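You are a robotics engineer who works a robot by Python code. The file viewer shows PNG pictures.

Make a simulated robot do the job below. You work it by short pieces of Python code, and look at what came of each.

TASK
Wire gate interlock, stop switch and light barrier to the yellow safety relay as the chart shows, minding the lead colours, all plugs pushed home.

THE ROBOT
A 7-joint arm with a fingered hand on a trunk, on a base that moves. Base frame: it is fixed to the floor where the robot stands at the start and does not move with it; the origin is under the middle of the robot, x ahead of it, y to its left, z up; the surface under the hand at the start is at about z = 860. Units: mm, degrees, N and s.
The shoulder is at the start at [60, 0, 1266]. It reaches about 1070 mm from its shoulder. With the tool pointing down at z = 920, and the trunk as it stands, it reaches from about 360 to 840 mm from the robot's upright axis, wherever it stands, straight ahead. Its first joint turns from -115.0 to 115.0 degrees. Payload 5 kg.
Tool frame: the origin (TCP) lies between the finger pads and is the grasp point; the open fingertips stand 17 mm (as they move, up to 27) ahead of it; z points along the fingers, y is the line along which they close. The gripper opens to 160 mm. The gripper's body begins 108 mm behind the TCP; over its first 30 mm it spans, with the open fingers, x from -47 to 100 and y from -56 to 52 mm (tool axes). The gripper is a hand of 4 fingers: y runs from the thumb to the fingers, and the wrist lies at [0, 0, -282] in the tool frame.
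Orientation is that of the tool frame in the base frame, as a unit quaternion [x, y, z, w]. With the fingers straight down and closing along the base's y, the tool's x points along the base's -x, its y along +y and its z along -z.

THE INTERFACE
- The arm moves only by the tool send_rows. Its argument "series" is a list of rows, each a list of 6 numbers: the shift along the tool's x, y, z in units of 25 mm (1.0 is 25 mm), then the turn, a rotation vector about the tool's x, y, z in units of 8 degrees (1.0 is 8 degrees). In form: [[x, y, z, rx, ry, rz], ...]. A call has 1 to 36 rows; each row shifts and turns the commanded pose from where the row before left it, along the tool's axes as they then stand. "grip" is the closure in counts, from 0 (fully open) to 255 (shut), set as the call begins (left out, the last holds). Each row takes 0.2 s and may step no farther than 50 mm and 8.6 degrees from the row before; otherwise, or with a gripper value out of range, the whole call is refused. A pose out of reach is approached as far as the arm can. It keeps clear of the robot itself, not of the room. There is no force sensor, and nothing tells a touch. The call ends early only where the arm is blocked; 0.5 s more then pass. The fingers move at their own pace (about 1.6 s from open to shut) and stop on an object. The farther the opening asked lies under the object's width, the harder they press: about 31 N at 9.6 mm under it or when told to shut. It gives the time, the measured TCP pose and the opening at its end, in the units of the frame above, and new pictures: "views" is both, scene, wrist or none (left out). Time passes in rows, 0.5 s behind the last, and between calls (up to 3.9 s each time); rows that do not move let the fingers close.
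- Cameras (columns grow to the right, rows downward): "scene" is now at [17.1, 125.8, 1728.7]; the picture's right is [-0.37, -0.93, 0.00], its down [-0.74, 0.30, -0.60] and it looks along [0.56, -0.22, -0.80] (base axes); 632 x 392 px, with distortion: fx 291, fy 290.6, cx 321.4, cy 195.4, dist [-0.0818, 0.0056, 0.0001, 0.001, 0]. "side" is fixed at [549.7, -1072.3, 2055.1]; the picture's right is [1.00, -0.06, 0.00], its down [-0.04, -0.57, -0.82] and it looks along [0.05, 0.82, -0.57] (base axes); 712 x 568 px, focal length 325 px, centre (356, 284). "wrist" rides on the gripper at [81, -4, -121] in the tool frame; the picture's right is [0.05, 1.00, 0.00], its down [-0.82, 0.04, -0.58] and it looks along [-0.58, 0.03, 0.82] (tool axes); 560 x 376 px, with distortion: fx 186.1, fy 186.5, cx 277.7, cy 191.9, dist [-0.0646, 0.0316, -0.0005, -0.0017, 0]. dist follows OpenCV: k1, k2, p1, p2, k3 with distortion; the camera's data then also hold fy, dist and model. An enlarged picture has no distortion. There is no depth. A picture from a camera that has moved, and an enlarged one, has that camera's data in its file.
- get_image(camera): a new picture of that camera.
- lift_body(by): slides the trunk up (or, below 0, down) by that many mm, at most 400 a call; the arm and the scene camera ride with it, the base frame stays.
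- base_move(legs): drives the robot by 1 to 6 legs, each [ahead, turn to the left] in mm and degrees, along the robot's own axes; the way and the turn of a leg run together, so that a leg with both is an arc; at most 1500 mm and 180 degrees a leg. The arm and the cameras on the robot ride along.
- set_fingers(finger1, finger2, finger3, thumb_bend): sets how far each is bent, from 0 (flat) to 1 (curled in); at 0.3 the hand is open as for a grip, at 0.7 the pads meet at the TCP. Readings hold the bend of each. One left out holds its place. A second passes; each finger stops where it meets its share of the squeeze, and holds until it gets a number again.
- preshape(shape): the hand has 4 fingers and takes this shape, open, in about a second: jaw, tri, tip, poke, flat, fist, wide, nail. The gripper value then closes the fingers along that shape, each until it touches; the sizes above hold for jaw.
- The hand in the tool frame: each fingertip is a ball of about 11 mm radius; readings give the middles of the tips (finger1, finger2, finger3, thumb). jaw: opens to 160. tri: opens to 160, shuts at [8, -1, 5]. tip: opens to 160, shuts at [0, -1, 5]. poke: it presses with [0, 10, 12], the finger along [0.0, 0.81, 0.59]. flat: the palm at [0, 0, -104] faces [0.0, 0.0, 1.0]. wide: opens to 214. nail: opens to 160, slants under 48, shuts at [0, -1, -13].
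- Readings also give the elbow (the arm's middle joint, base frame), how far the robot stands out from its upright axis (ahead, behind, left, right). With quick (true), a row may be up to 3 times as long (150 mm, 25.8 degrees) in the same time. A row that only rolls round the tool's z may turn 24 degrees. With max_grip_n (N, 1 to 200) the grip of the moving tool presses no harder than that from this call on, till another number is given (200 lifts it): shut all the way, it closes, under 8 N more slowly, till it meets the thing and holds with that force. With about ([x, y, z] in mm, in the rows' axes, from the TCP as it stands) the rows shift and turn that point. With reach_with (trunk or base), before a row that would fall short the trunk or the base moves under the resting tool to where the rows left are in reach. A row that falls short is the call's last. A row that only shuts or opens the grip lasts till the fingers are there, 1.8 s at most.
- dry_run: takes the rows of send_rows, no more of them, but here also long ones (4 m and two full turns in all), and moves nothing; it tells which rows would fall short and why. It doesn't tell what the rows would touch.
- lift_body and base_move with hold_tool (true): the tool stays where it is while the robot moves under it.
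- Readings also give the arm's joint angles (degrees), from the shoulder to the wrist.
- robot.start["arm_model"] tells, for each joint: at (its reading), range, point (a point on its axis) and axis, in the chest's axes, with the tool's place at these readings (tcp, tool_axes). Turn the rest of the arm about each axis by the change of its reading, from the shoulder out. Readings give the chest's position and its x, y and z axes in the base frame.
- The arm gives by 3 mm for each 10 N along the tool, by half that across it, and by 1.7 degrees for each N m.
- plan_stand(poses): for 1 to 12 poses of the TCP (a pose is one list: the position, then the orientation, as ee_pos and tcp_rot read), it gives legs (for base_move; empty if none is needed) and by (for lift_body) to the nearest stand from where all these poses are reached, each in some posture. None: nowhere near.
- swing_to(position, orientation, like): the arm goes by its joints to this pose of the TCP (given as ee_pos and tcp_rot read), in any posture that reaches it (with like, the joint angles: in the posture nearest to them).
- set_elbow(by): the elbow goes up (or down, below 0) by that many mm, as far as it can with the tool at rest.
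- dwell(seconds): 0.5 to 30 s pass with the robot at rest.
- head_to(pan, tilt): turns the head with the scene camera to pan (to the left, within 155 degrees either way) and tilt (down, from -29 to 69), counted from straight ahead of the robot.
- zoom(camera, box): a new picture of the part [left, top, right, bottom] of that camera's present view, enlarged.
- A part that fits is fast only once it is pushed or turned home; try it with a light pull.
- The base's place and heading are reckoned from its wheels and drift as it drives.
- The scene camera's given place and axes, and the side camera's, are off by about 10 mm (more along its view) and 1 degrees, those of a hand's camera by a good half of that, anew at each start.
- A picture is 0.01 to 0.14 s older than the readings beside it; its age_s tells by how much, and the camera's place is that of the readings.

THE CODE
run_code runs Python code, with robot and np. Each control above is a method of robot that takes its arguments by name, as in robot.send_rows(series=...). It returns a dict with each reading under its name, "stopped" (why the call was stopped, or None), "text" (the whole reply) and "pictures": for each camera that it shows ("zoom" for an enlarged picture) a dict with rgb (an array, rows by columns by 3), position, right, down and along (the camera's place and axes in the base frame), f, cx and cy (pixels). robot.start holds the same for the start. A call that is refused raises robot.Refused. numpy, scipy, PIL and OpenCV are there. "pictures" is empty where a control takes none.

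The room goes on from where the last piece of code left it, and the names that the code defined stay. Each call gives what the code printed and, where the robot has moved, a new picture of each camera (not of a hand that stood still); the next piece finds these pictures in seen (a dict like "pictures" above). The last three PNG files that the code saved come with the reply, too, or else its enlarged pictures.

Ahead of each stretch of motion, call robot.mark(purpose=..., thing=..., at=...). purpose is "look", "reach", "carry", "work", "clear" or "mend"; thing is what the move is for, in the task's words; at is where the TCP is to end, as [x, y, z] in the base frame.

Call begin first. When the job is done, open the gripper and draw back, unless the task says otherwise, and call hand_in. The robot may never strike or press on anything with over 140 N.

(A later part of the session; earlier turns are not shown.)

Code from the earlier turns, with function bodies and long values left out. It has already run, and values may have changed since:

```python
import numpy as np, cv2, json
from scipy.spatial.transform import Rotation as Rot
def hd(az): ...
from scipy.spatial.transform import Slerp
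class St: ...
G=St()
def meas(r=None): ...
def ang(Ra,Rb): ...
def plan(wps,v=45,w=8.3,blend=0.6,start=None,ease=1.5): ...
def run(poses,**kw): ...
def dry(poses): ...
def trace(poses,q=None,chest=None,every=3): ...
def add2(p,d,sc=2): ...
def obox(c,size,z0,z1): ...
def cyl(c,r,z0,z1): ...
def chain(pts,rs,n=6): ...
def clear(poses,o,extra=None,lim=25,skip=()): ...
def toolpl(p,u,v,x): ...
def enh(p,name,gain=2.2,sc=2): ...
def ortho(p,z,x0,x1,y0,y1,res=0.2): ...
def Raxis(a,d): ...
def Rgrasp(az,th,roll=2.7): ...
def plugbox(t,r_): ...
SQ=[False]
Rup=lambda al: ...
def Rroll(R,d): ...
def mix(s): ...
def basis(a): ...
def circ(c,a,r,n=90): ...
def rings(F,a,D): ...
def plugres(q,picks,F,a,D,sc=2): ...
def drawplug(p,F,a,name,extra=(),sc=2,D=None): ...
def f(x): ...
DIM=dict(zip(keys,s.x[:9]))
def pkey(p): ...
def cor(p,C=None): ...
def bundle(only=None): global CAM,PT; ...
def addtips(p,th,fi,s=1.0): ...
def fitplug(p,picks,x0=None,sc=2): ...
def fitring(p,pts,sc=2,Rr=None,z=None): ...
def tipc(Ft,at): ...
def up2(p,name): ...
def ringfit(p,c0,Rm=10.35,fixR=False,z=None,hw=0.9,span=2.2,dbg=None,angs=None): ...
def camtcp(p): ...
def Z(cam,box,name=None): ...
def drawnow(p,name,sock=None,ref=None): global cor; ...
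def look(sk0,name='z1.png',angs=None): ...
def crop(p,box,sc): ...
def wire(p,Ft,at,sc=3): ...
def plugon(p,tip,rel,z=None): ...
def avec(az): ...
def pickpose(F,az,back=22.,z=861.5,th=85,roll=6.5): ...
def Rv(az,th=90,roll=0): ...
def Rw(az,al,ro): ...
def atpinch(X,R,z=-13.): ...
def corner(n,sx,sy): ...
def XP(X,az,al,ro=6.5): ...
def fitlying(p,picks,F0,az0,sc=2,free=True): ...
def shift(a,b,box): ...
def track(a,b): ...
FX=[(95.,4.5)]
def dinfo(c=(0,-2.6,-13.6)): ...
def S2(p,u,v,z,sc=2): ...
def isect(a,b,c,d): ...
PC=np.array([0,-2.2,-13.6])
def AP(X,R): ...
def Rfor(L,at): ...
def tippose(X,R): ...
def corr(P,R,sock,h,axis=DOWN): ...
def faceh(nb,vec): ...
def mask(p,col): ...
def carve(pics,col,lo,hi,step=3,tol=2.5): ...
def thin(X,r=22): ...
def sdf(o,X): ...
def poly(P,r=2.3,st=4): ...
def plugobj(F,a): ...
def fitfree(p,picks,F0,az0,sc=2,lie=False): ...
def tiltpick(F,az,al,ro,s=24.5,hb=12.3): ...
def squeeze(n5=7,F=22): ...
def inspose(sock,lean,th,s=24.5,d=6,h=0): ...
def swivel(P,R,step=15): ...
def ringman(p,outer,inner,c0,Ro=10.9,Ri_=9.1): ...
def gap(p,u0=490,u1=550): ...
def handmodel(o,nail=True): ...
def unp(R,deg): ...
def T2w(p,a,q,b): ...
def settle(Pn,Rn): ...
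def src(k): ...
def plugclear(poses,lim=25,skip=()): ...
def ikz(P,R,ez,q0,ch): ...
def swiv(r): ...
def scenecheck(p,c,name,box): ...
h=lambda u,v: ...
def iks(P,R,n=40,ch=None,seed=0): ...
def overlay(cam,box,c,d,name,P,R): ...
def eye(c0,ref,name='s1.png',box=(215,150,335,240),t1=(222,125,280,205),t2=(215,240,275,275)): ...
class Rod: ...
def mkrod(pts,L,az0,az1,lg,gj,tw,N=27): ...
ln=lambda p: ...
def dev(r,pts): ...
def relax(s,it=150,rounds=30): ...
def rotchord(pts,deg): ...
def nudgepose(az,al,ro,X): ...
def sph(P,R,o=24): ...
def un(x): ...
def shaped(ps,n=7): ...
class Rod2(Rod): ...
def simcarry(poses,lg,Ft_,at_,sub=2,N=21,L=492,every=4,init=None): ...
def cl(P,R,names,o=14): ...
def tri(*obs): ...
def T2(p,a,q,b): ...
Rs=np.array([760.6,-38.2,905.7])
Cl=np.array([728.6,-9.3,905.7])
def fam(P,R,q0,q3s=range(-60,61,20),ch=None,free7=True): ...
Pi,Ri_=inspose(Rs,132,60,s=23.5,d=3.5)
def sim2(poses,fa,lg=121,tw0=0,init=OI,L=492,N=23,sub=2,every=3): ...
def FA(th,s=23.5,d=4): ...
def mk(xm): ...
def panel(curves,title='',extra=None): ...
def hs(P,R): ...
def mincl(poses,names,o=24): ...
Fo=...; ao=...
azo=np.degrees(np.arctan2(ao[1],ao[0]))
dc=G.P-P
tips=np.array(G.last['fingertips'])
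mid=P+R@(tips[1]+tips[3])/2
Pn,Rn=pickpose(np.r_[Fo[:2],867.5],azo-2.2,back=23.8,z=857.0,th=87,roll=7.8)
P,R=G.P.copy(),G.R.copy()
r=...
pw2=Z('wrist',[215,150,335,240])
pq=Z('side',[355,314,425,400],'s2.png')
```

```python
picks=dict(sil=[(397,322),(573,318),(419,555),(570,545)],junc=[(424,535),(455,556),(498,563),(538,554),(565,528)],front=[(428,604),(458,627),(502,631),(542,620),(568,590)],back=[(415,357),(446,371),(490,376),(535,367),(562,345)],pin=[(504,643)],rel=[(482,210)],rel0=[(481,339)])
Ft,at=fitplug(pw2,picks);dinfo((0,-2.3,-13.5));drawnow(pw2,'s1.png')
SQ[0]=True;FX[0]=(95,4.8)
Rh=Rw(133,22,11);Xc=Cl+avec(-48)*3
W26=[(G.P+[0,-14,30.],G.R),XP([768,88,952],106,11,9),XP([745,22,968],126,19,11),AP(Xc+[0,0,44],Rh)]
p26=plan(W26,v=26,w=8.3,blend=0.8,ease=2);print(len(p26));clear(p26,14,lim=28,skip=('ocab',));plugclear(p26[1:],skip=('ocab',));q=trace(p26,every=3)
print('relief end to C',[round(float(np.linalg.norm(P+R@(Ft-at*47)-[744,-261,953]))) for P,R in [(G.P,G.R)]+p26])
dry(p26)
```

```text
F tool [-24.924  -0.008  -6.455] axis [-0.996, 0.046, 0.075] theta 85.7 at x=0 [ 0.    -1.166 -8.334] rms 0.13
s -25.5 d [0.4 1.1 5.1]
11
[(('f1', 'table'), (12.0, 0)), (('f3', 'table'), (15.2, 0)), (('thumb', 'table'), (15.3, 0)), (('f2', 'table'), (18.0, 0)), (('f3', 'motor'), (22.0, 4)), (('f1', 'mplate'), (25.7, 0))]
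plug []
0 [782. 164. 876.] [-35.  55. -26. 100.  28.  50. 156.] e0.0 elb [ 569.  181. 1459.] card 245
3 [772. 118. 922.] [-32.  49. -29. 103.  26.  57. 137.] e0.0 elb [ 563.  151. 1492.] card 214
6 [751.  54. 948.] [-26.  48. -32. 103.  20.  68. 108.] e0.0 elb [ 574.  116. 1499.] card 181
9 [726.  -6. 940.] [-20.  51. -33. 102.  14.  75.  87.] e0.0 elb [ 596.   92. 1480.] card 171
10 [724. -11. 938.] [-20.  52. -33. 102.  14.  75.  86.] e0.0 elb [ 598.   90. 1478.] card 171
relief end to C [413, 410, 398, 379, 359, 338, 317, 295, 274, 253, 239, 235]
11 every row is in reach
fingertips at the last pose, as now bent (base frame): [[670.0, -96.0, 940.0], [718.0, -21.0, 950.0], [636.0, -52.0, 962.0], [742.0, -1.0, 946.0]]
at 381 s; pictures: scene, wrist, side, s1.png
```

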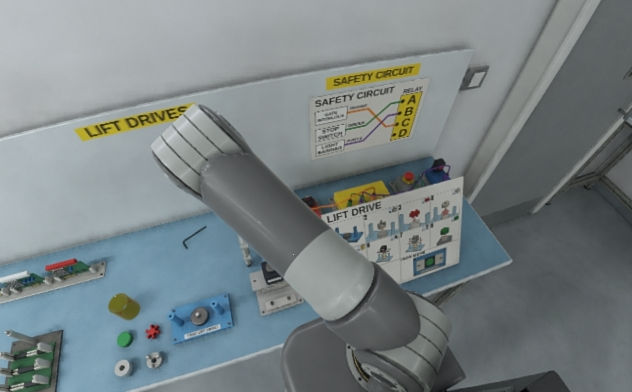

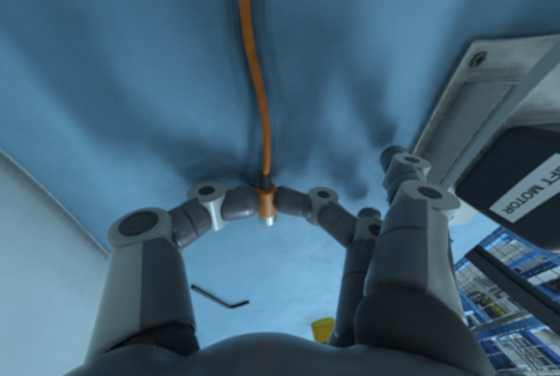

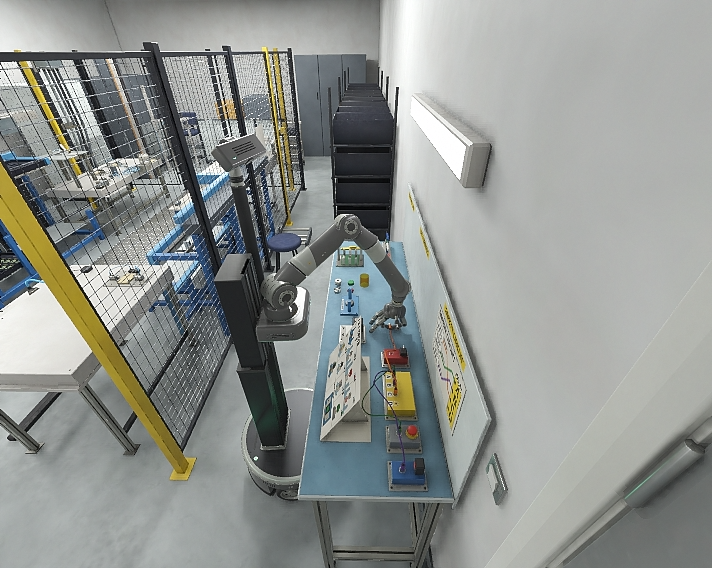

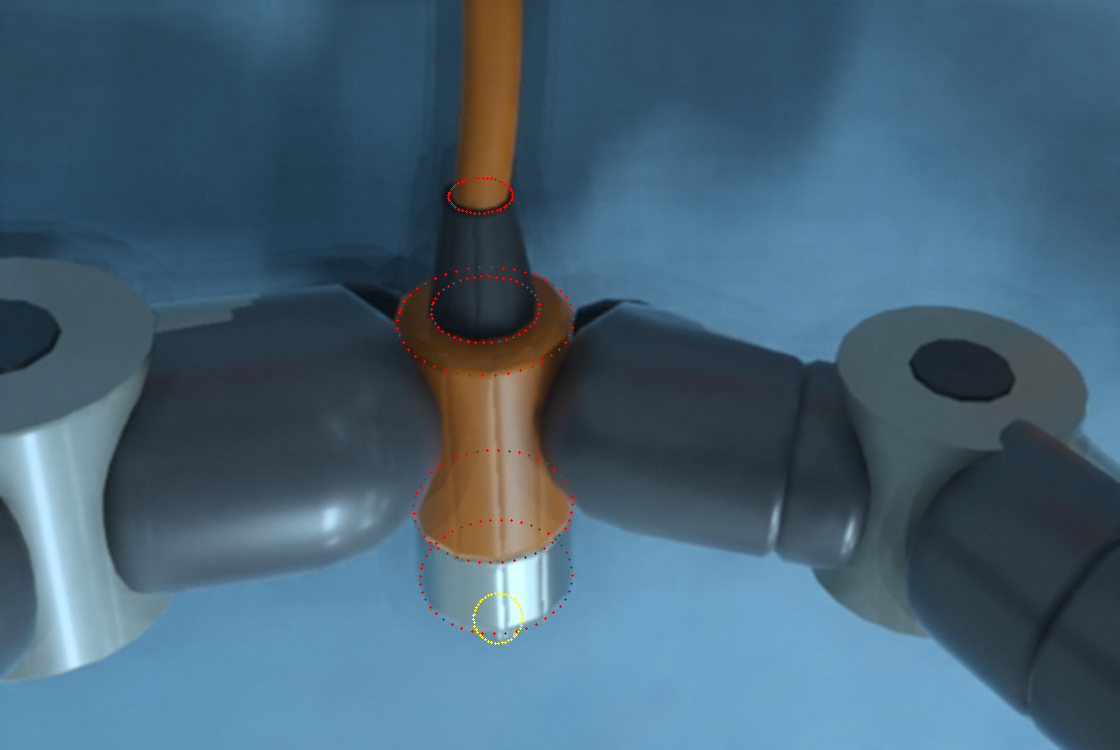

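```python
robot.mark(purpose='carry',thing='other orange plug to the gate interlock socket, by way of the box corner',at=[float(a) for a in W26[-1][0]])
pref=pw2;r=run(p26);swiv(r)
pw2=Z('wrist',[215,150,335,240]);print(shift(pref,pw2,(205,105,280,190)),shift(pref,pw2,(212,270,285,310)),pw2['tcp'][0])
pw3=Z('wrist',[215,100,335,190]);up2(pw3,'s1.png')
pd=Z('side',[350,325,440,415],'s2.png')
```

```text
t 383.3 stopped None P [724.1 -10.2 937.5] err [ 0.306  0.717 -0.242] rot err [-0.23, 0.26, -0.14] w 8.3 bend [0.27, 0.73, 0.27, 0.58] 
 tips [[29.3, 94.9, 4.5], [0.0, 12.9, -11.4], [-29.5, 94.5, 4.8], [0.8, -17.5, -15.6]] q [-8.5, 47.9, -18.0, 101.4, 3.4, 69.6, 97.2] elb [598.0, 33.0, 1495.6] chest [224.9, 0.4, 1265.0]
elbow [598.0, 33.0, 1495.6] forearm axis-card 218 (radius 45)
(1.0, 2.25, 0.63) (-20.0, 0.75, 0.9) [723.567 -11.581 936.094]
at 383 s; pictures: scene, wrist, side, s1.png, s2.png
```

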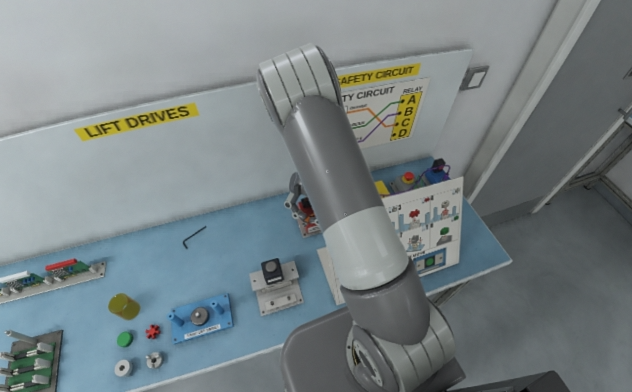

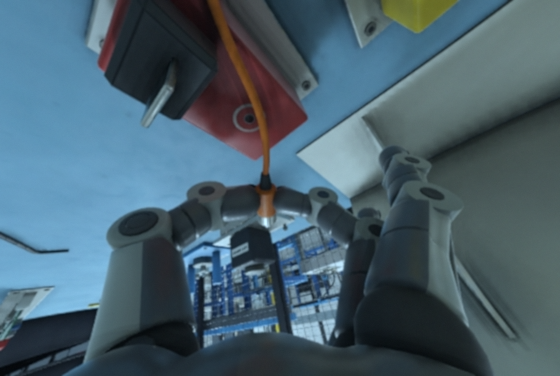

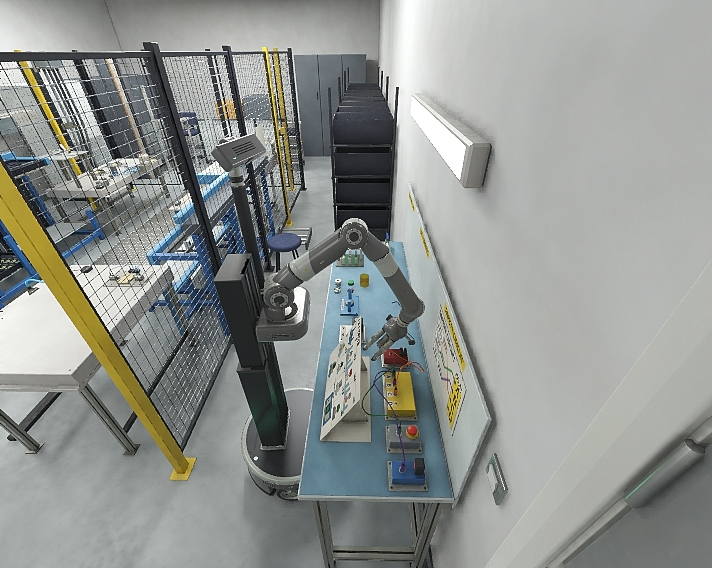

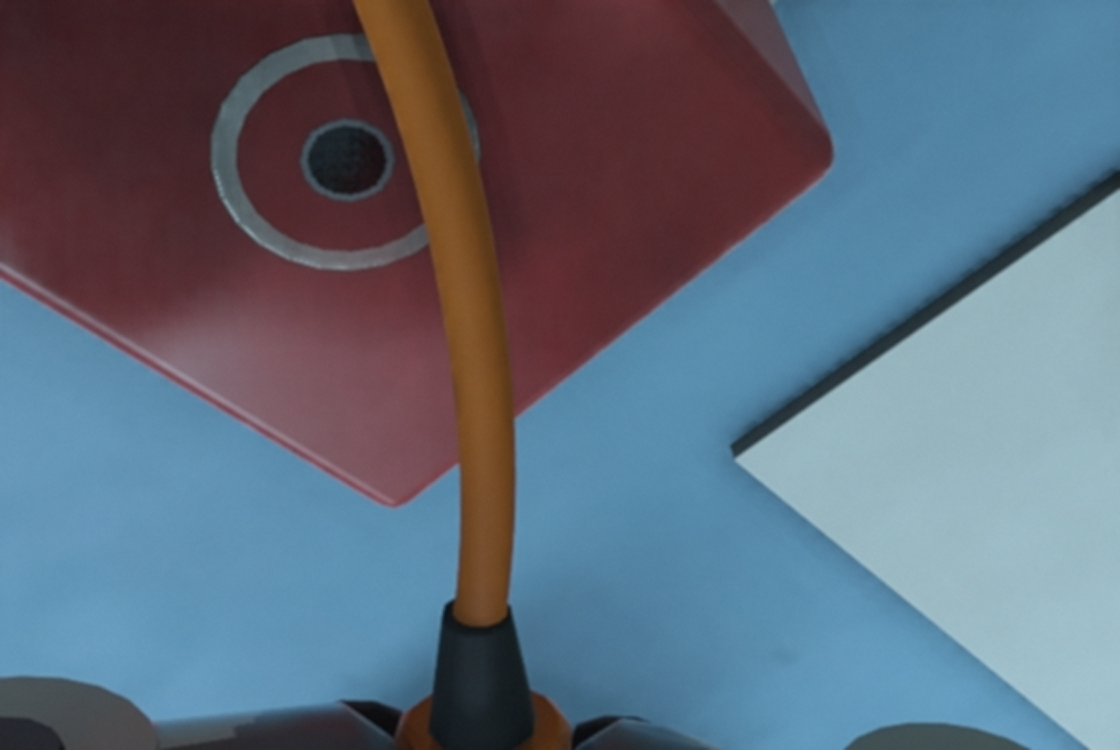

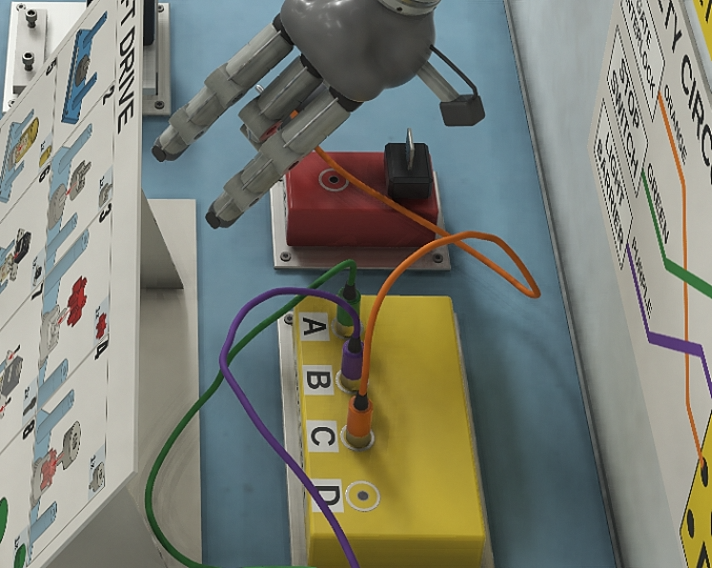

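```python
e=[S2(pw3,*x,905.7) for x in[(1,279),(375,499),(825,174),(412,497)]];c=isect(*e);print('corner',c,Cl)
print('red socket',ringfit(pw3,Rs,Rm=10.0,fixR=True),ringfit(pw3,Rs,Rm=10.0,fixR=False))
P,R=pw2['tcp'];dc=G.P-P;print('dc',dc,'pinch',P+R@PC,'along',(P+R@PC-c)@avec(-48),'lat',(P+R@PC-c)@avec(42),'axis',(R@at).round(3).tolist())
rc=P+R@(Ft-at*DIM['Lb']);print('rear centre',rc,'along',(rc-c)@avec(-48),'lat',(rc-c)@avec(42))
drawnow(pw2,'s1.png')
pd2=Z('side',[380,345,440,400]);pwf=Z('wrist',[0,0,560,376])
for FXv in((95,4.8),(104,0)):
    FX[0]=FXv
    for s,hg,al in((4,14.5,22),(1,10.5,25),(-7,8.5,26)): clear([AP(c+avec(-47)*s+[0,0,hg],Rw(134,al,11))],14,lim=25,skip=('ocab',))
P_,R_=AP(c+[0,0,10],Rw(134,25,11));print('cam low',(P_+R_@np.array([97,-1,-120])).round(0))
```

```text
corner [731.191  -9.998 905.7  ] [728.6  -9.3 905.7]
red socket (array([761.336, -39.856, 905.525]), 10.0, 57, 0.048) (array([761.428, -39.944, 905.7  ]), 9.987, 57, 0.046)
dc [0.227 0.664 1.648] pinch [730.467 -12.166 948.004] along 1.1270036826438128 lat -1.9892429143713375 axis [-0.634, 0.709, 0.308]
rear centre [733.067 -18.108 940.805] along 7.2822031303328565 lat -4.032582889774679
[(('thumb', 'redbox'), (2.5, 0)), (('f2', 'redbox'), (5.5, 0))]
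[(('thumb', 'redbox'), (3.8, 0)), (('f2', 'redbox'), (6.4, 0))]
[(('thumb', 'redbox'), (8.1, 0)), (('f2', 'redbox'), (9.4, 0)), (('f1', 'ribL'), (21.3, 0))]
[(('thumb', 'redbox'), (2.5, 0)), (('f2', 'redbox'), (5.5, 0)), (('f3', 'ribL'), (19.4, 0))]
[(('thumb', 'redbox'), (3.8, 0)), (('f2', 'redbox'), (6.4, 0)), (('f3', 'ribL'), (20.6, 0))]
[(('thumb', 'redbox'), (8.1, 0)), (('f2', 'redbox'), (9.4, 0)), (('f1', 'ribL'), (18.9, 0)), (('f3', 'ribL'), (24.6, 0))]
cam low [830. -99. 970.]
at 383 s; pictures: s1.png
```

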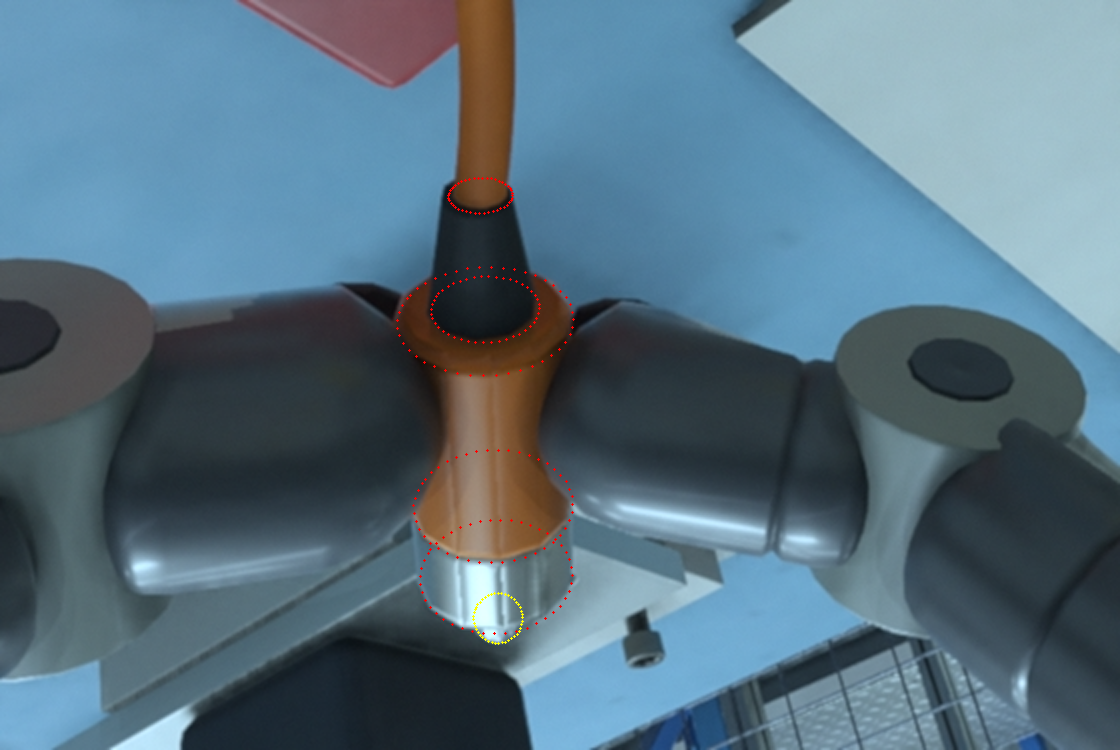

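```python
Cq=c.copy();Xs=Cq+dc+avec(-48)*4.0+avec(42)*1.6
R1=Rw(133,22,11.5);R2=Rw(133.5,24,11.5);R3=Rw(134,25,11.5)
robot.mark(purpose='work',thing='other orange plug, tilted in the pinch on the box corner',at=[float(a) for a in AP(Xs+avec(132)*13+[0,0,8],R3)[0]])
r=run(plan([AP(Xs+[0,0,27],R1),AP(Xs+[0,0,15.5],R1)],v=11,blend=0.3,ease=1.2))
pref=pw2
r=run([AP(Xs+[0,0,15],R1)]+plan([AP(Xs+avec(132)*0.7+[0,0,9.0],R2),AP(Xs+avec(132)*7+[0,0,7.0],R3)],v=2.2,w=2.7,blend=0.4,ease=0),max_grip_n=4)
pw2=Z('wrist',[215,150,335,240]);up2(pw2,'s1.png');print(pw2['tcp'][0])
pd=Z('side',[355,335,435,405],'s2.png')
```

```text
t 384.5 stopped None P [728.3  -8.5 909.5] err [-0.094  2.195 -1.43 ] rot err [0.03, 0.07, -0.27] w 8.3 bend [0.27, 0.73, 0.27, 0.58] 
 tips [[29.3, 94.9, 4.5], [0.0, 12.9, -11.4], [-29.5, 94.5, 4.8], [0.8, -17.5, -15.6]] q [-8.1, 51.6, -17.4, 99.5, 5.2, 67.5, 97.4] elb [612.5, 35.2, 1479.7] chest [224.9, 0.4, 1265.0]
t 386.4 stopped None P [725.4  -7.7 904.4] err [ 2.111 -2.596  1.692] rot err [0.19, -0.26, -0.26] w 11.6 bend [0.2, 0.72, 0.2, 0.89] 
 tips [[30.4, 103.0, -0.1], [0.2, 16.1, -10.5], [-30.1, 101.9, -0.4], [0.2, -18.1, -17.8]] q [-6.6, 53.1, -16.3, 97.9, 4.7, 70.4, 95.2] elb [618.9, 27.9, 1465.5] chest [224.3, 0.2, 1265.1]
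[724.16   -7.211 905.502]
at 386 s; pictures: scene, wrist, side, s1.png, s2.png
```

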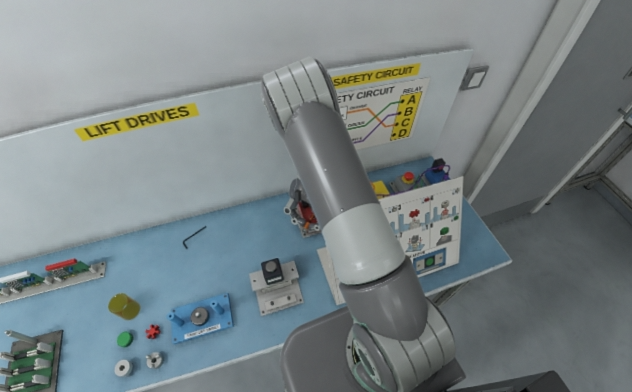

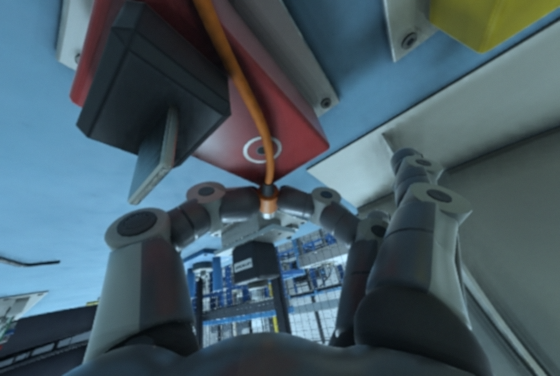

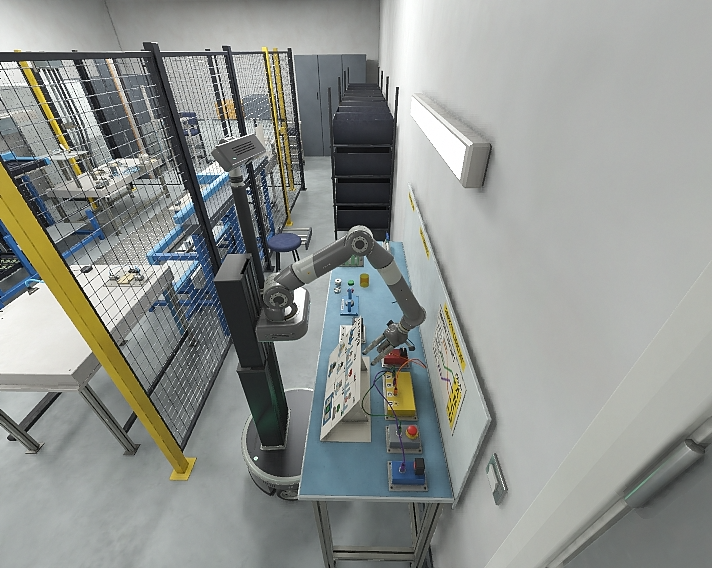

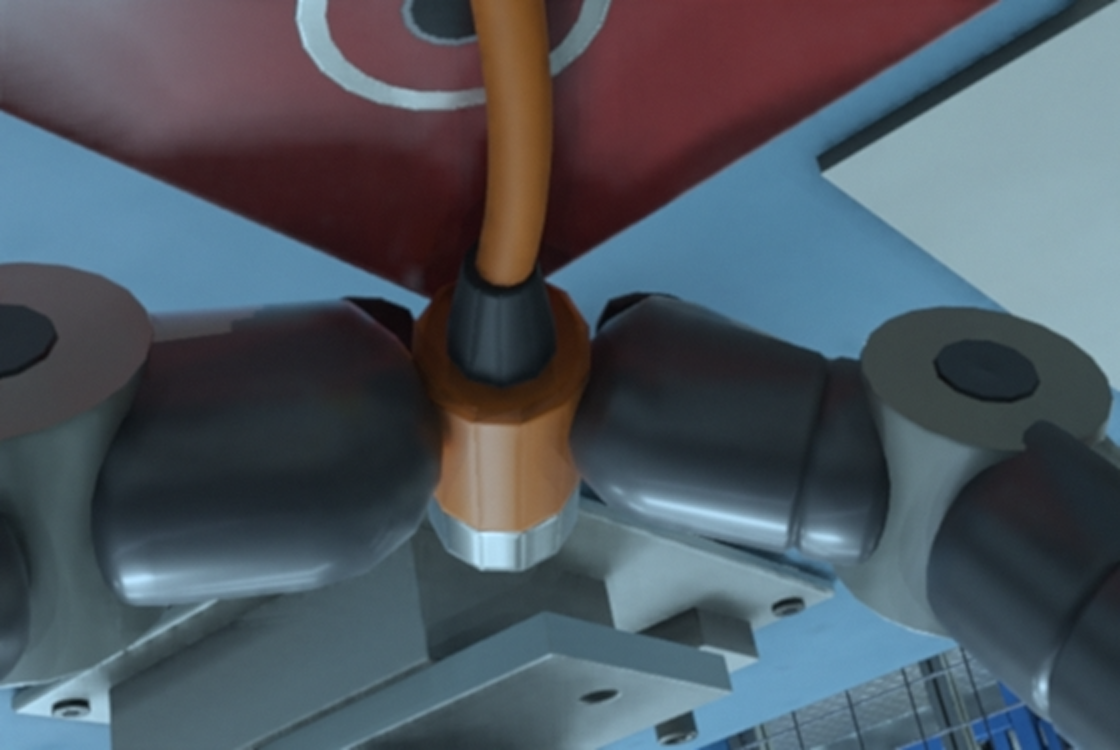

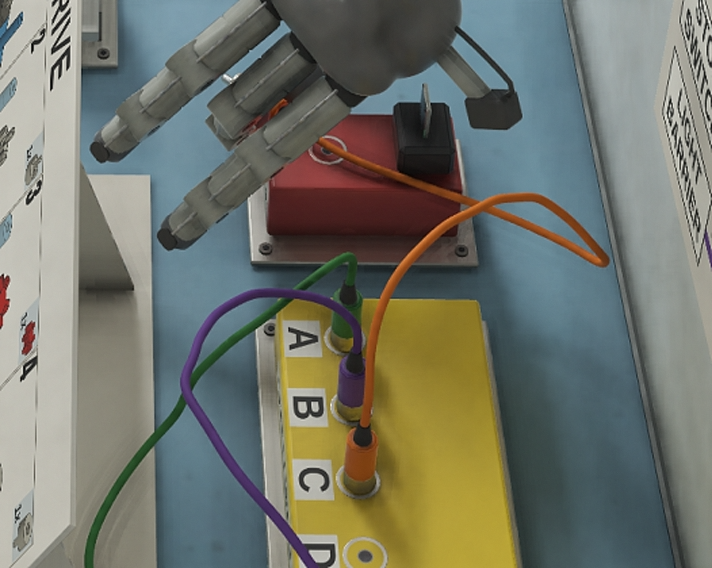

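```python
picks=dict(back=[(412,345),(422,380),(445,408),(485,424),(528,422),(565,403),(587,370),(589,330),(425,312),(568,298)],junc=[(437,497),(452,517),(482,531),(523,532),(556,515),(577,485)],front=[(428,512),(447,551),(478,570),(520,571),(553,556),(575,525)],rel=[(505,287),(477,270),(534,270)],rel0=[(500,386),(447,342),(555,342),(465,374),(535,376)])
Ft,at=fitplug(pw2,picks,[-22,-1,0,.4,0]);dinfo((0,-1,-14.1));drawnow(pw2,'s1.png')
e=[S2(pw2,*x,905.7) for x in[(1,109),(425,297),(990,5),(548,278)]];c=isect(*e)
P,R=pw2['tcp'];print('corner',c,'pinch',P+R@PC,'along',(P+R@PC-c)@avec(-48),'lat',(P+R@PC-c)@avec(42),'axis',(R@at).round(3).tolist())
rc=P+R@(Ft-at*DIM['Lb']);print('rear centre',rc,'along',(rc-c)@avec(-48),'lat',(rc-c)@avec(42))
FX[0]=(103,0);clear([(P,R),meas()],14,lim=20,skip=('ocab',))
```

```text
F tool [-22.848   0.472   2.078] axis [-0.909, 0.012, 0.416] theta 65.4 at x=0 [ 0.     0.168 -8.369] rms 0.14
s -27.5 d [2.2 1.1 4.7]
corner [729.129  -8.887 905.7  ] pinch [731.423  -8.193 917.168] along 1.0195609660844718 lat 2.168690653209349 axis [-0.699, 0.715, 0.008]
rear centre [733.435 -14.868 912.908] along 7.326272747730582 lat -0.8024406788085385
[(('thumb', 'redbox'), (5.5, 1)), (('f2', 'redbox'), (5.8, 1))]
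at 386 s; pictures: s1.png
```

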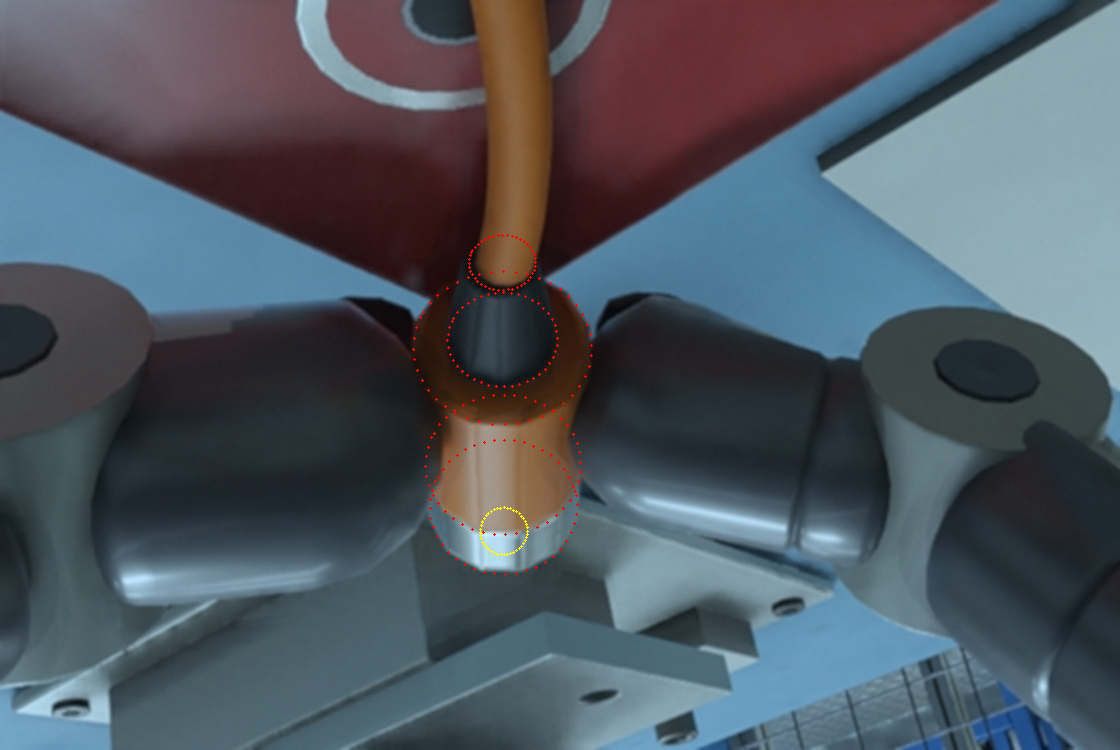

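```python
pref=pw2
X0=G.P+G.R@PC;R4=Rw(134,30.5,11.5)
clear([AP(X0-dc+avec(132)*3+[0,0,1],R4)],14,lim=25,skip=('ocab',))
r=run(plan([AP(X0+avec(132)*2.6+[0,0,-0.7],R4)],v=1.2,w=1.5,blend=0,ease=0))
pw2=Z('wrist',[215,150,335,240]);up2(pw2,'s1.png');print(pw2['tcp'][0])
pd=Z('side',[355,335,435,405],'s2.png')
```

```text
[(('f2', 'redbox'), (7.7, 0)), (('thumb', 'redbox'), (8.4, 0)), (('f1', 'ribL'), (19.3, 0)), (('wrist', 'wall'), (20.2, 0)), (('palm', 'key'), (21.6, 0)), (('wrist', 'chart'), (22.8, 0))]
t 387.6 stopped None P [721.6  -3.2 899.5] err [ 0.766 -0.943 -3.104] rot err [-0.13, 0.1, -0.04] w 9.8 bend [0.19, 0.73, 0.19, 0.57] 
 tips [[29.8, 104.9, -0.5], [-0.2, 13.2, -12.1], [-30.3, 104.8, -1.8], [0.8, -20.2, -13.9]] q [-4.0, 56.0, -14.7, 94.5, 3.3, 76.6, 92.3] elb [626.0, 11.7, 1449.6] chest [224.9, 0.2, 1265.0]
[720.591  -2.396 898.671]
at 388 s; pictures: scene, wrist, side, s1.png, s2.png
```

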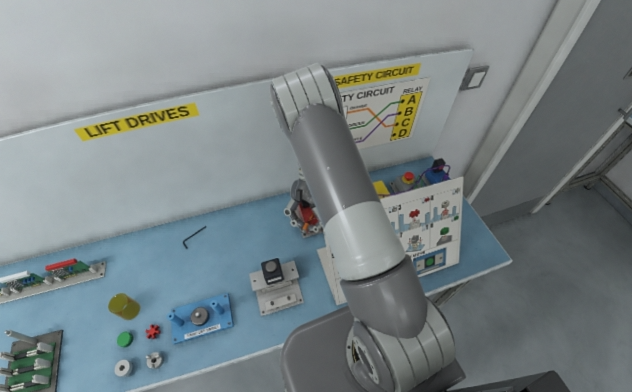

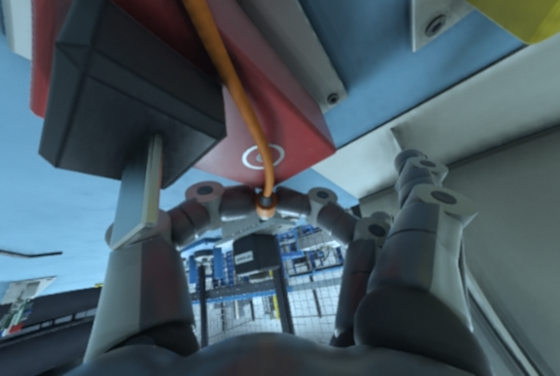

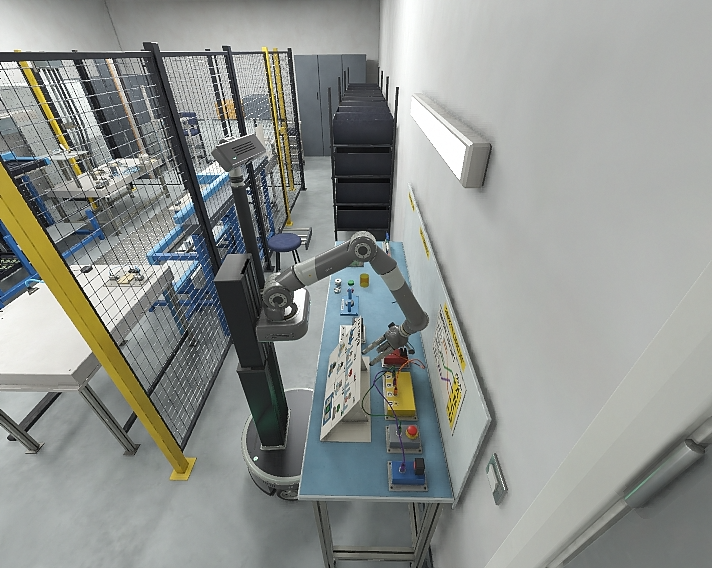

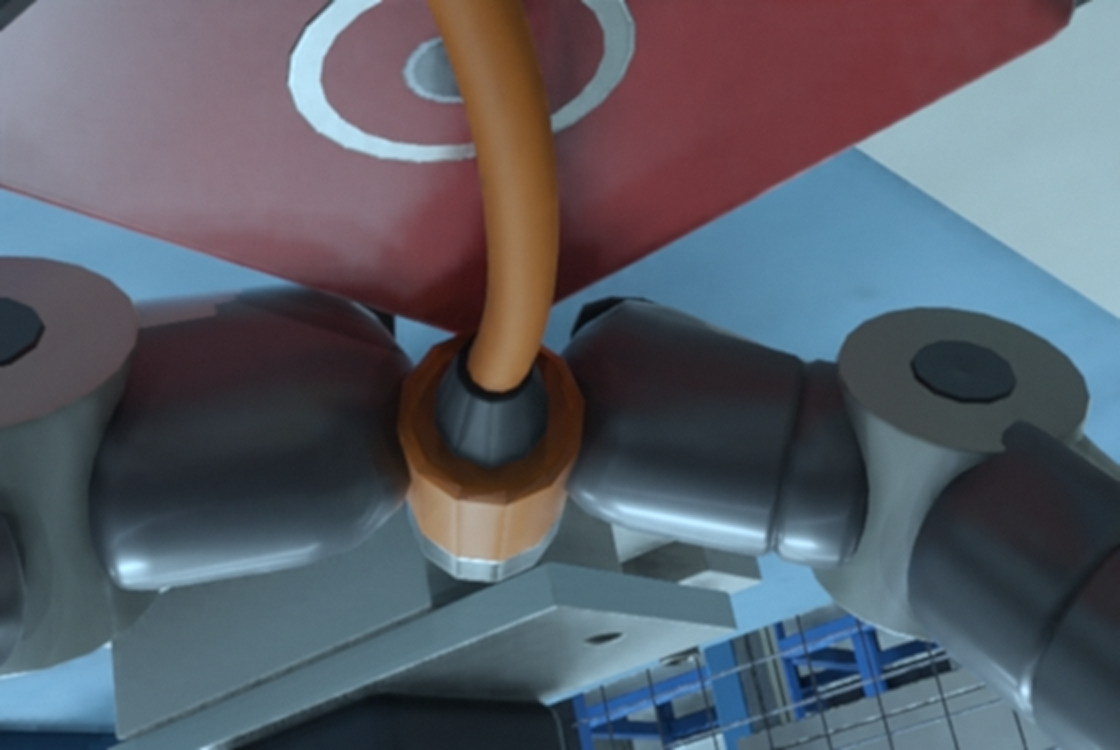

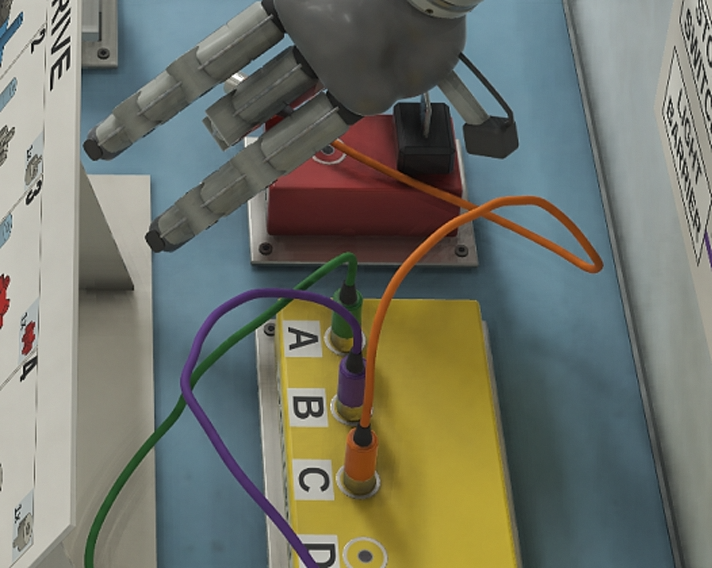

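```python
picks=dict(back=[(399,422),(404,450),(420,478),(460,499),(505,502),(550,486),(577,450),(584,405),(572,368),(407,378),(437,344)],junc=[(420,528),(452,557),(495,564),(533,549),(558,520)],front=[(412,520),(425,556),(455,579),(497,582),(535,567),(558,535)],rel=[(497,396),(464,372),(532,370)],rel0=[(490,464),(436,412),(547,412),(455,452),(527,450)])
Ft,at=fitplug(pw2,picks,[-18,-1,4,.7,0]);dinfo((0,-3.5,-13.0));drawnow(pw2,'s1.png')
e=[S2(pw2,*x,905.7) for x in[(1,187),(455,331),(1040,44),(558,301)]];c=isect(*e)
P,R=pw2['tcp'];print('corner',c,'pinch',P+R@PC,'along',(P+R@PC-c)@avec(-48),'lat',(P+R@PC-c)@avec(42),'axis',(R@at).round(3).tolist())
F_=P+R@Ft;a_=R@at;w_=c-F_;print('corner: behind face %.1f, off axis %.1f'%(-w_@a_,np.linalg.norm(w_-a_*(w_@a_))))
clear([(P,R),meas()],14,lim=25,skip=('ocab',))
```

```text
F tool [-21.162  -1.319  -0.798] axis [-0.818, -0.023, 0.575] theta 54.9 at x=0 [  0.     -0.733 -15.671] rms 0.12
s -24.3 d [-1.3  2.7 -1.8]
corner [733.772 -11.847 905.7  ] pinch [728.628  -4.232 909.709] along -9.101468622735252 lat 1.2727049412821945 axis [-0.686, 0.723, -0.084]
corner: behind face 33.3, off axis 6.7
[(('f2', 'redbox'), (4.9, 1)), (('thumb', 'redbox'), (7.3, 1)), (('palm', 'key'), (17.6, 0)), (('f1', 'ribL'), (18.3, 0)), (('wrist', 'wall'), (18.6, 1)), (('wrist', 'chart'), (21.2, 1))]
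at 388 s; pictures: s1.png
```

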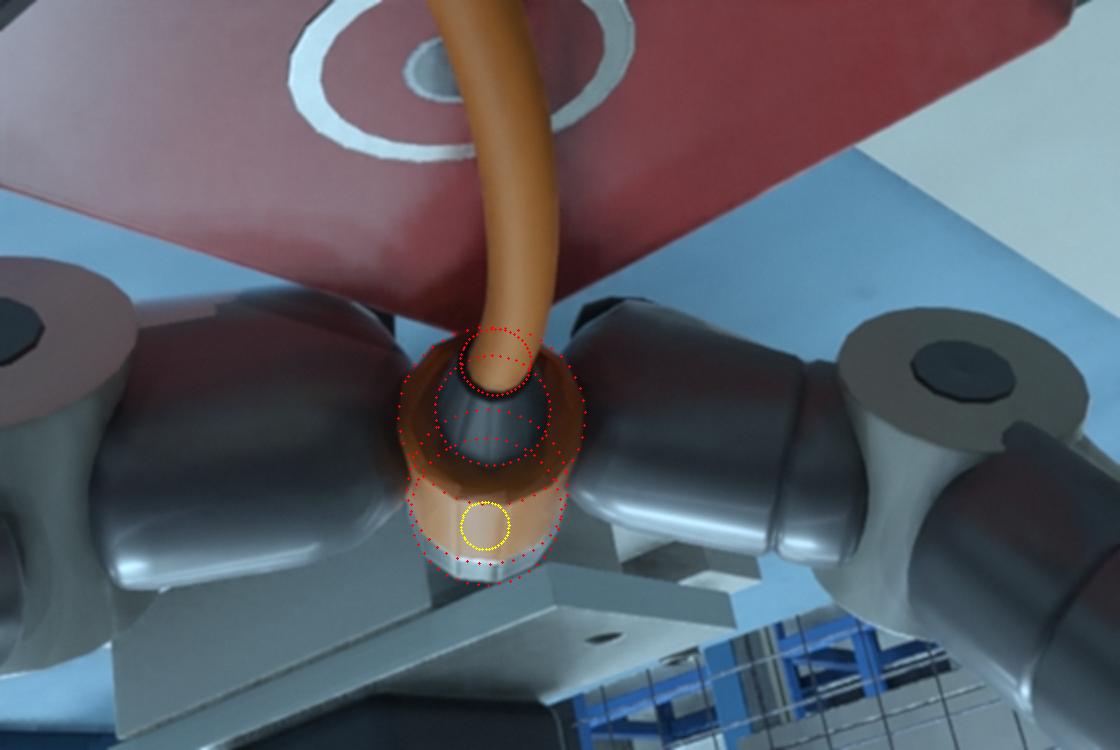

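```python
pref=pw2
r=run([(G.P,G.R)]*3,grip=255,max_grip_n=22)
pw2=Z('wrist',[215,150,335,240]);up2(pw2,'s1.png');print(pw2['tcp'][0]);print(shift(pref,pw2,(215,185,280,245)),shift(pref,pw2,(212,250,280,292)))
FX[0]=(95,4.5)
for a in(130,136,142,148,154):
    R_=Rfor(hd(a),at);print(a,end=' ');clear([tippose(Rs+[0,0,h_],R_) for h_ in(-10,15,40)],14,lim=30,skip=('ocab',))
pd2=Z('side',[375,340,445,405]);psx=Z('scene',[270,150,400,240],'s2.png')
```

```text
t 388.7 stopped None P [721.8  -3.3 899.4] err [ 0.966 -1.043 -3.204] rot err [-0.08, -0.04, -0.07] w 6.3 bend [0.26, 0.74, 0.26, 0.88] 
 tips [[29.3, 96.6, 3.9], [0.3, 11.4, -13.0], [-29.5, 95.8, 4.0], [-0.2, -16.2, -15.6]] q [-3.9, 56.0, -14.7, 94.5, 3.4, 76.6, 92.3] elb [626.0, 11.7, 1449.6] chest [224.9, 0.3, 1265.0]
[720.779  -2.532 898.611]
(9.0, 6.75, 0.96) (1.25, 5.0, 0.92)
130 [(('thumb', 'keyblock'), (4.2, 0)), (('thumb', 'redbox'), (12.3, 0)), (('f2', 'redbox'), (13.0, 0)), (('thumb', 'key'), (18.0, 0)), (('f3', 'table'), (26.0, 0))]
136 [(('thumb', 'keyblock'), (7.6, 0)), (('thumb', 'redbox'), (12.3, 0)), (('f2', 'redbox'), (13.0, 0)), (('thumb', 'key'), (21.6, 0)), (('f3', 'table'), (26.0, 0))]
142 [(('thumb', 'keyblock'), (10.9, 0)), (('thumb', 'redbox'), (12.3, 0)), (('f2', 'redbox'), (13.0, 0)), (('thumb', 'key'), (24.7, 0)), (('f3', 'table'), (26.0, 0)), (('f3', 'relay'), (27.2, 0))]
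148 [(('thumb', 'redbox'), (12.3, 0)), (('f2', 'redbox'), (13.0, 0)), (('thumb', 'keyblock'), (13.8, 0)), (('f3', 'relay'), (17.9, 0)), (('f1', 'plugA'), (23.1, 0)), (('f1', 'gcab'), (24.0, 1)), (('f3', 'table'), (26.0, 0)), (('thumb', 'key'), (27.5, 0))]
154 [(('f3', 'relay'), (10.1, 0)), (('thumb', 'redbox'), (12.3, 0)), (('f2', 'redbox'), (13.0, 0)), (('thumb', 'keyblock'), (16.5, 0)), (('f1', 'plugA'), (17.6, 0)), (('f1', 'gcab'), (19.4, 1)), (('wrist', 'card'), (20.8, 2)), (('f3', 'table'), (26.0, 0)), (('f2', 'keyblock'), (29.0, 0)), (('thumb', 'key'), (29.7, 0))]
at 389 s; pictures: scene, wrist, side, s1.png, s2.png
```

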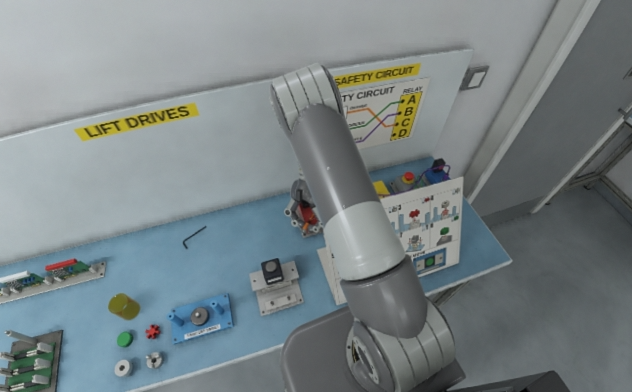

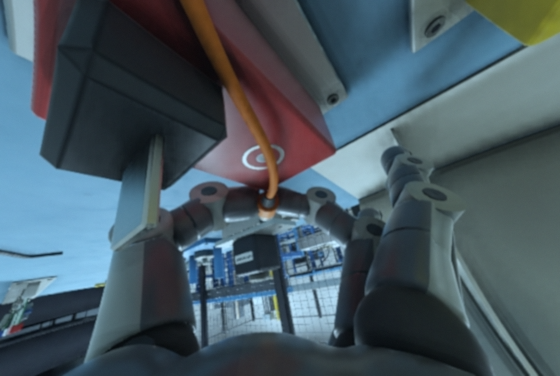

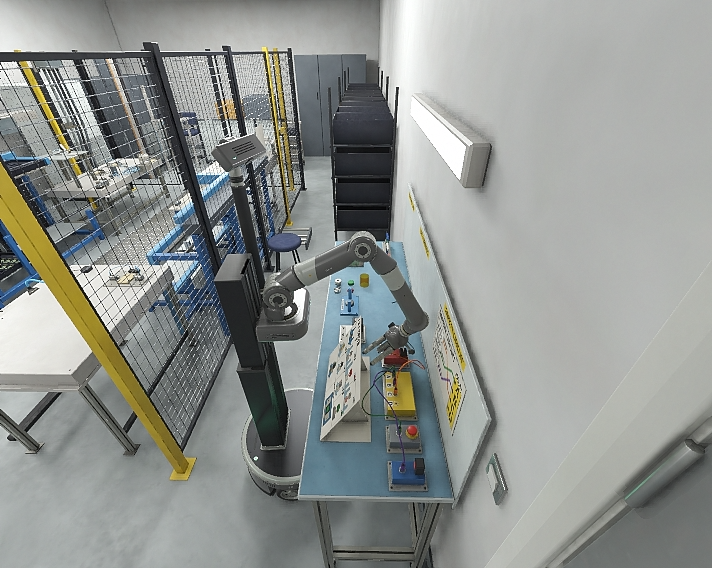

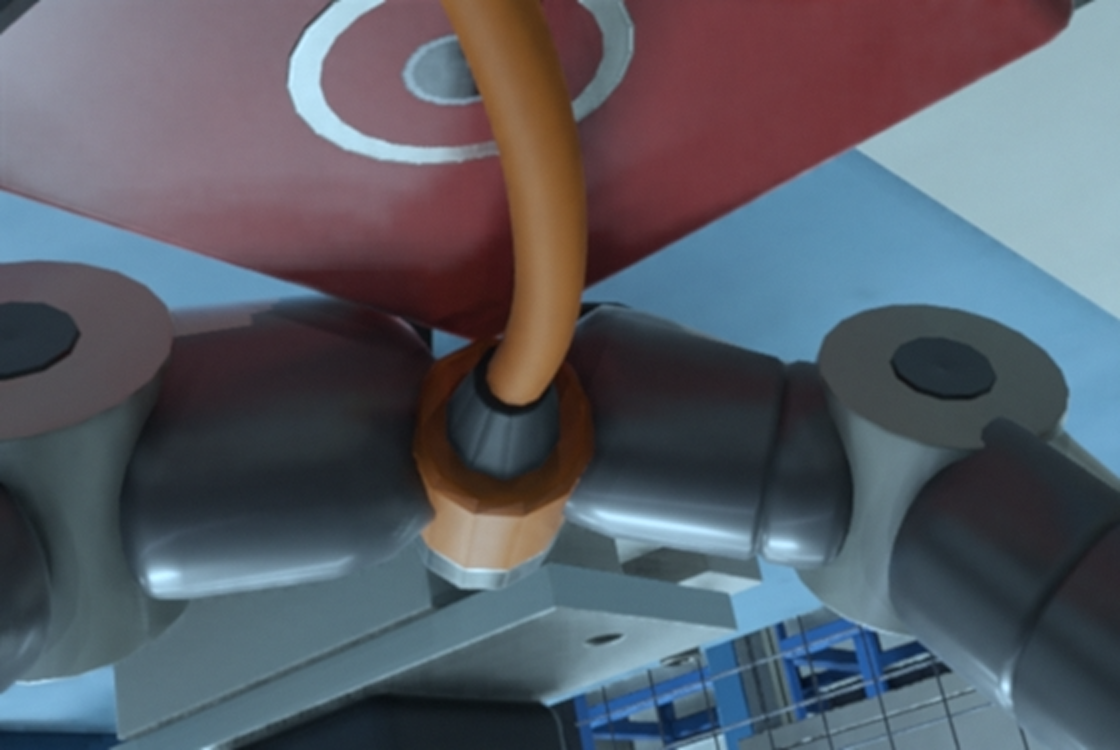

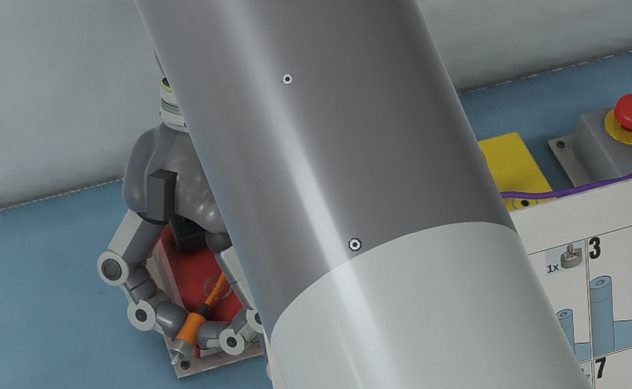

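```python
picks=dict(back=[(414,440),(420,466),(437,494),(472,512),(517,516),(561,500),(588,465),(594,425),(584,384),(423,390),(452,356)],junc=[(423,542),(452,563),(495,572),(530,560),(552,540)],front=[(424,560),(452,584),(497,589),(535,574)],rel=[(510,411),(476,386),(545,386)],rel0=[(503,478),(448,428),(560,428),(467,466),(540,463)])
Ft,at=fitplug(pw2,picks,[-18,-1,4,.7,0]);dinfo((0,-2.4,-14.3));drawnow(pw2,'s1.png')
Ri=Rfor(hd(141),at);sl=Slerp([0,1],Rot.from_matrix([G.R,Ri]));print(ang(G.R,Ri))
clear([tippose(Rs+[0,0,h_],Ri) for h_ in(-10,15,40)],14,lim=30,skip=('ocab',))
W27=[(G.P+[-1,1,32.],G.R),AP([733,-12,972],sl(.3).as_matrix()),AP([745,-24,985],sl(.7).as_matrix()),tippose(Rs+[-3,3,36],Ri),tippose(Rs+[-1,1,20],Ri)]
p27=plan(W27,v=16,w=6,blend=0.7,ease=1.7);print(len(p27));clear(p27[1:],14,lim=25,skip=('ocab',));plugclear(p27[1:],skip=('ocab',));q=trace(p27,every=2)
dry(p27+[tippose(Rs+[0,0,-16],Ri)])
print('ins');[print(x) for x in fam(*tippose(Rs+[0,0,-10],Ri),[-25,55,0,126,100,-72,111],q3s=range(-70,21,15),free7=False)]
```

```text
F tool [-23.062  -1.413   0.224] axis [-0.812, -0.054, 0.581] theta 54.5 at x=0 [  0.      0.114 -16.26 ] rms 0.14
s -27.1 d [-1.   2.4 -1.2]
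85.79641278290464
[(('thumb', 'keyblock'), (9.9, 0)), (('thumb', 'redbox'), (13.8, 0)), (('f2', 'redbox'), (15.3, 0)), (('thumb', 'key'), (23.5, 0)), (('f3', 'relay'), (28.6, 0))]
19
[(('thumb', 'redbox'), (16.9, 0)), (('f2', 'redbox'), (18.9, 0)), (('wrist', 'wall'), (20.8, 0)), (('wrist', 'chart'), (23.7, 0))]
plug [('redbox', (20.2, 17))]
0 [721.  -2. 907.] [ -4.  55. -15.  95.   3.  77.  92.] e0.0 elb [ 624.   14. 1454.] card 198
2 [721.  -3. 935.] [ -5.  50. -15.  98.   2.  76.  94.] e0.0 elb [ 607.   19. 1483.] card 179
4 [725.  -8. 948.] [ -8.  43. -15. 106.   1.  61. 103.] e0.0 elb [ 575.   33. 1522.] card 157
6 [729. -14. 958.] [-12.  37. -15. 114.  -2.  47. 115.] e0.0 elb [ 544.   46. 1551.] card 137
8 [735. -20. 964.] [-17.  33. -15. 120. -11.  34. 133.] e0.0 elb [ 520.   60. 1569.] card 120
10 [741. -25. 968.] [-24.  31. -19. 126. -30.  23. 160.] e0.0 elb [ 503.   85. 1576.] card 104
12 [748. -31. 972.] [-49.  38. -41. 131. -27.   9. 172.] e0.0 elb [ 477.  182. 1550.] card 91
14 [756. -37. 972.] [-66.  52. -54. 135.  -9.  -2. 172.] e0.0 elb [ 446.  278. 1485.] card 86
16 [765. -43. 969.] [-75.  67. -57. 136.   8. -10. 172.] e0.0 elb [ 411.  343. 1398.] card 91
18 [769. -46. 954.] [-76.  73. -55. 135.  15. -12. 172.] e0.0 elb [ 407.  358. 1357.] card 101
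20 every row is in reach
fingertips at the last pose, as now bent (base frame): [[721.0, -131.0, 943.0], [755.0, -48.0, 924.0], [693.0, -110.0, 895.0], [771.0, -27.0, 924.0]]
ins
[-75, 77, -52, 133, 20, -13, 172]
[-62, 64, -40, 133, 63, -27, 126]
[-46, 55, -25, 133, 74, -43, 114]
[-30, 51, -10, 133, 78, -57, 110]
[-14, 50, 5, 133, 81, -70, 107]
[1, 53, 20, 133, 83, -83, 105]
at 389 s; pictures: scene, wrist, side, s1.png
```

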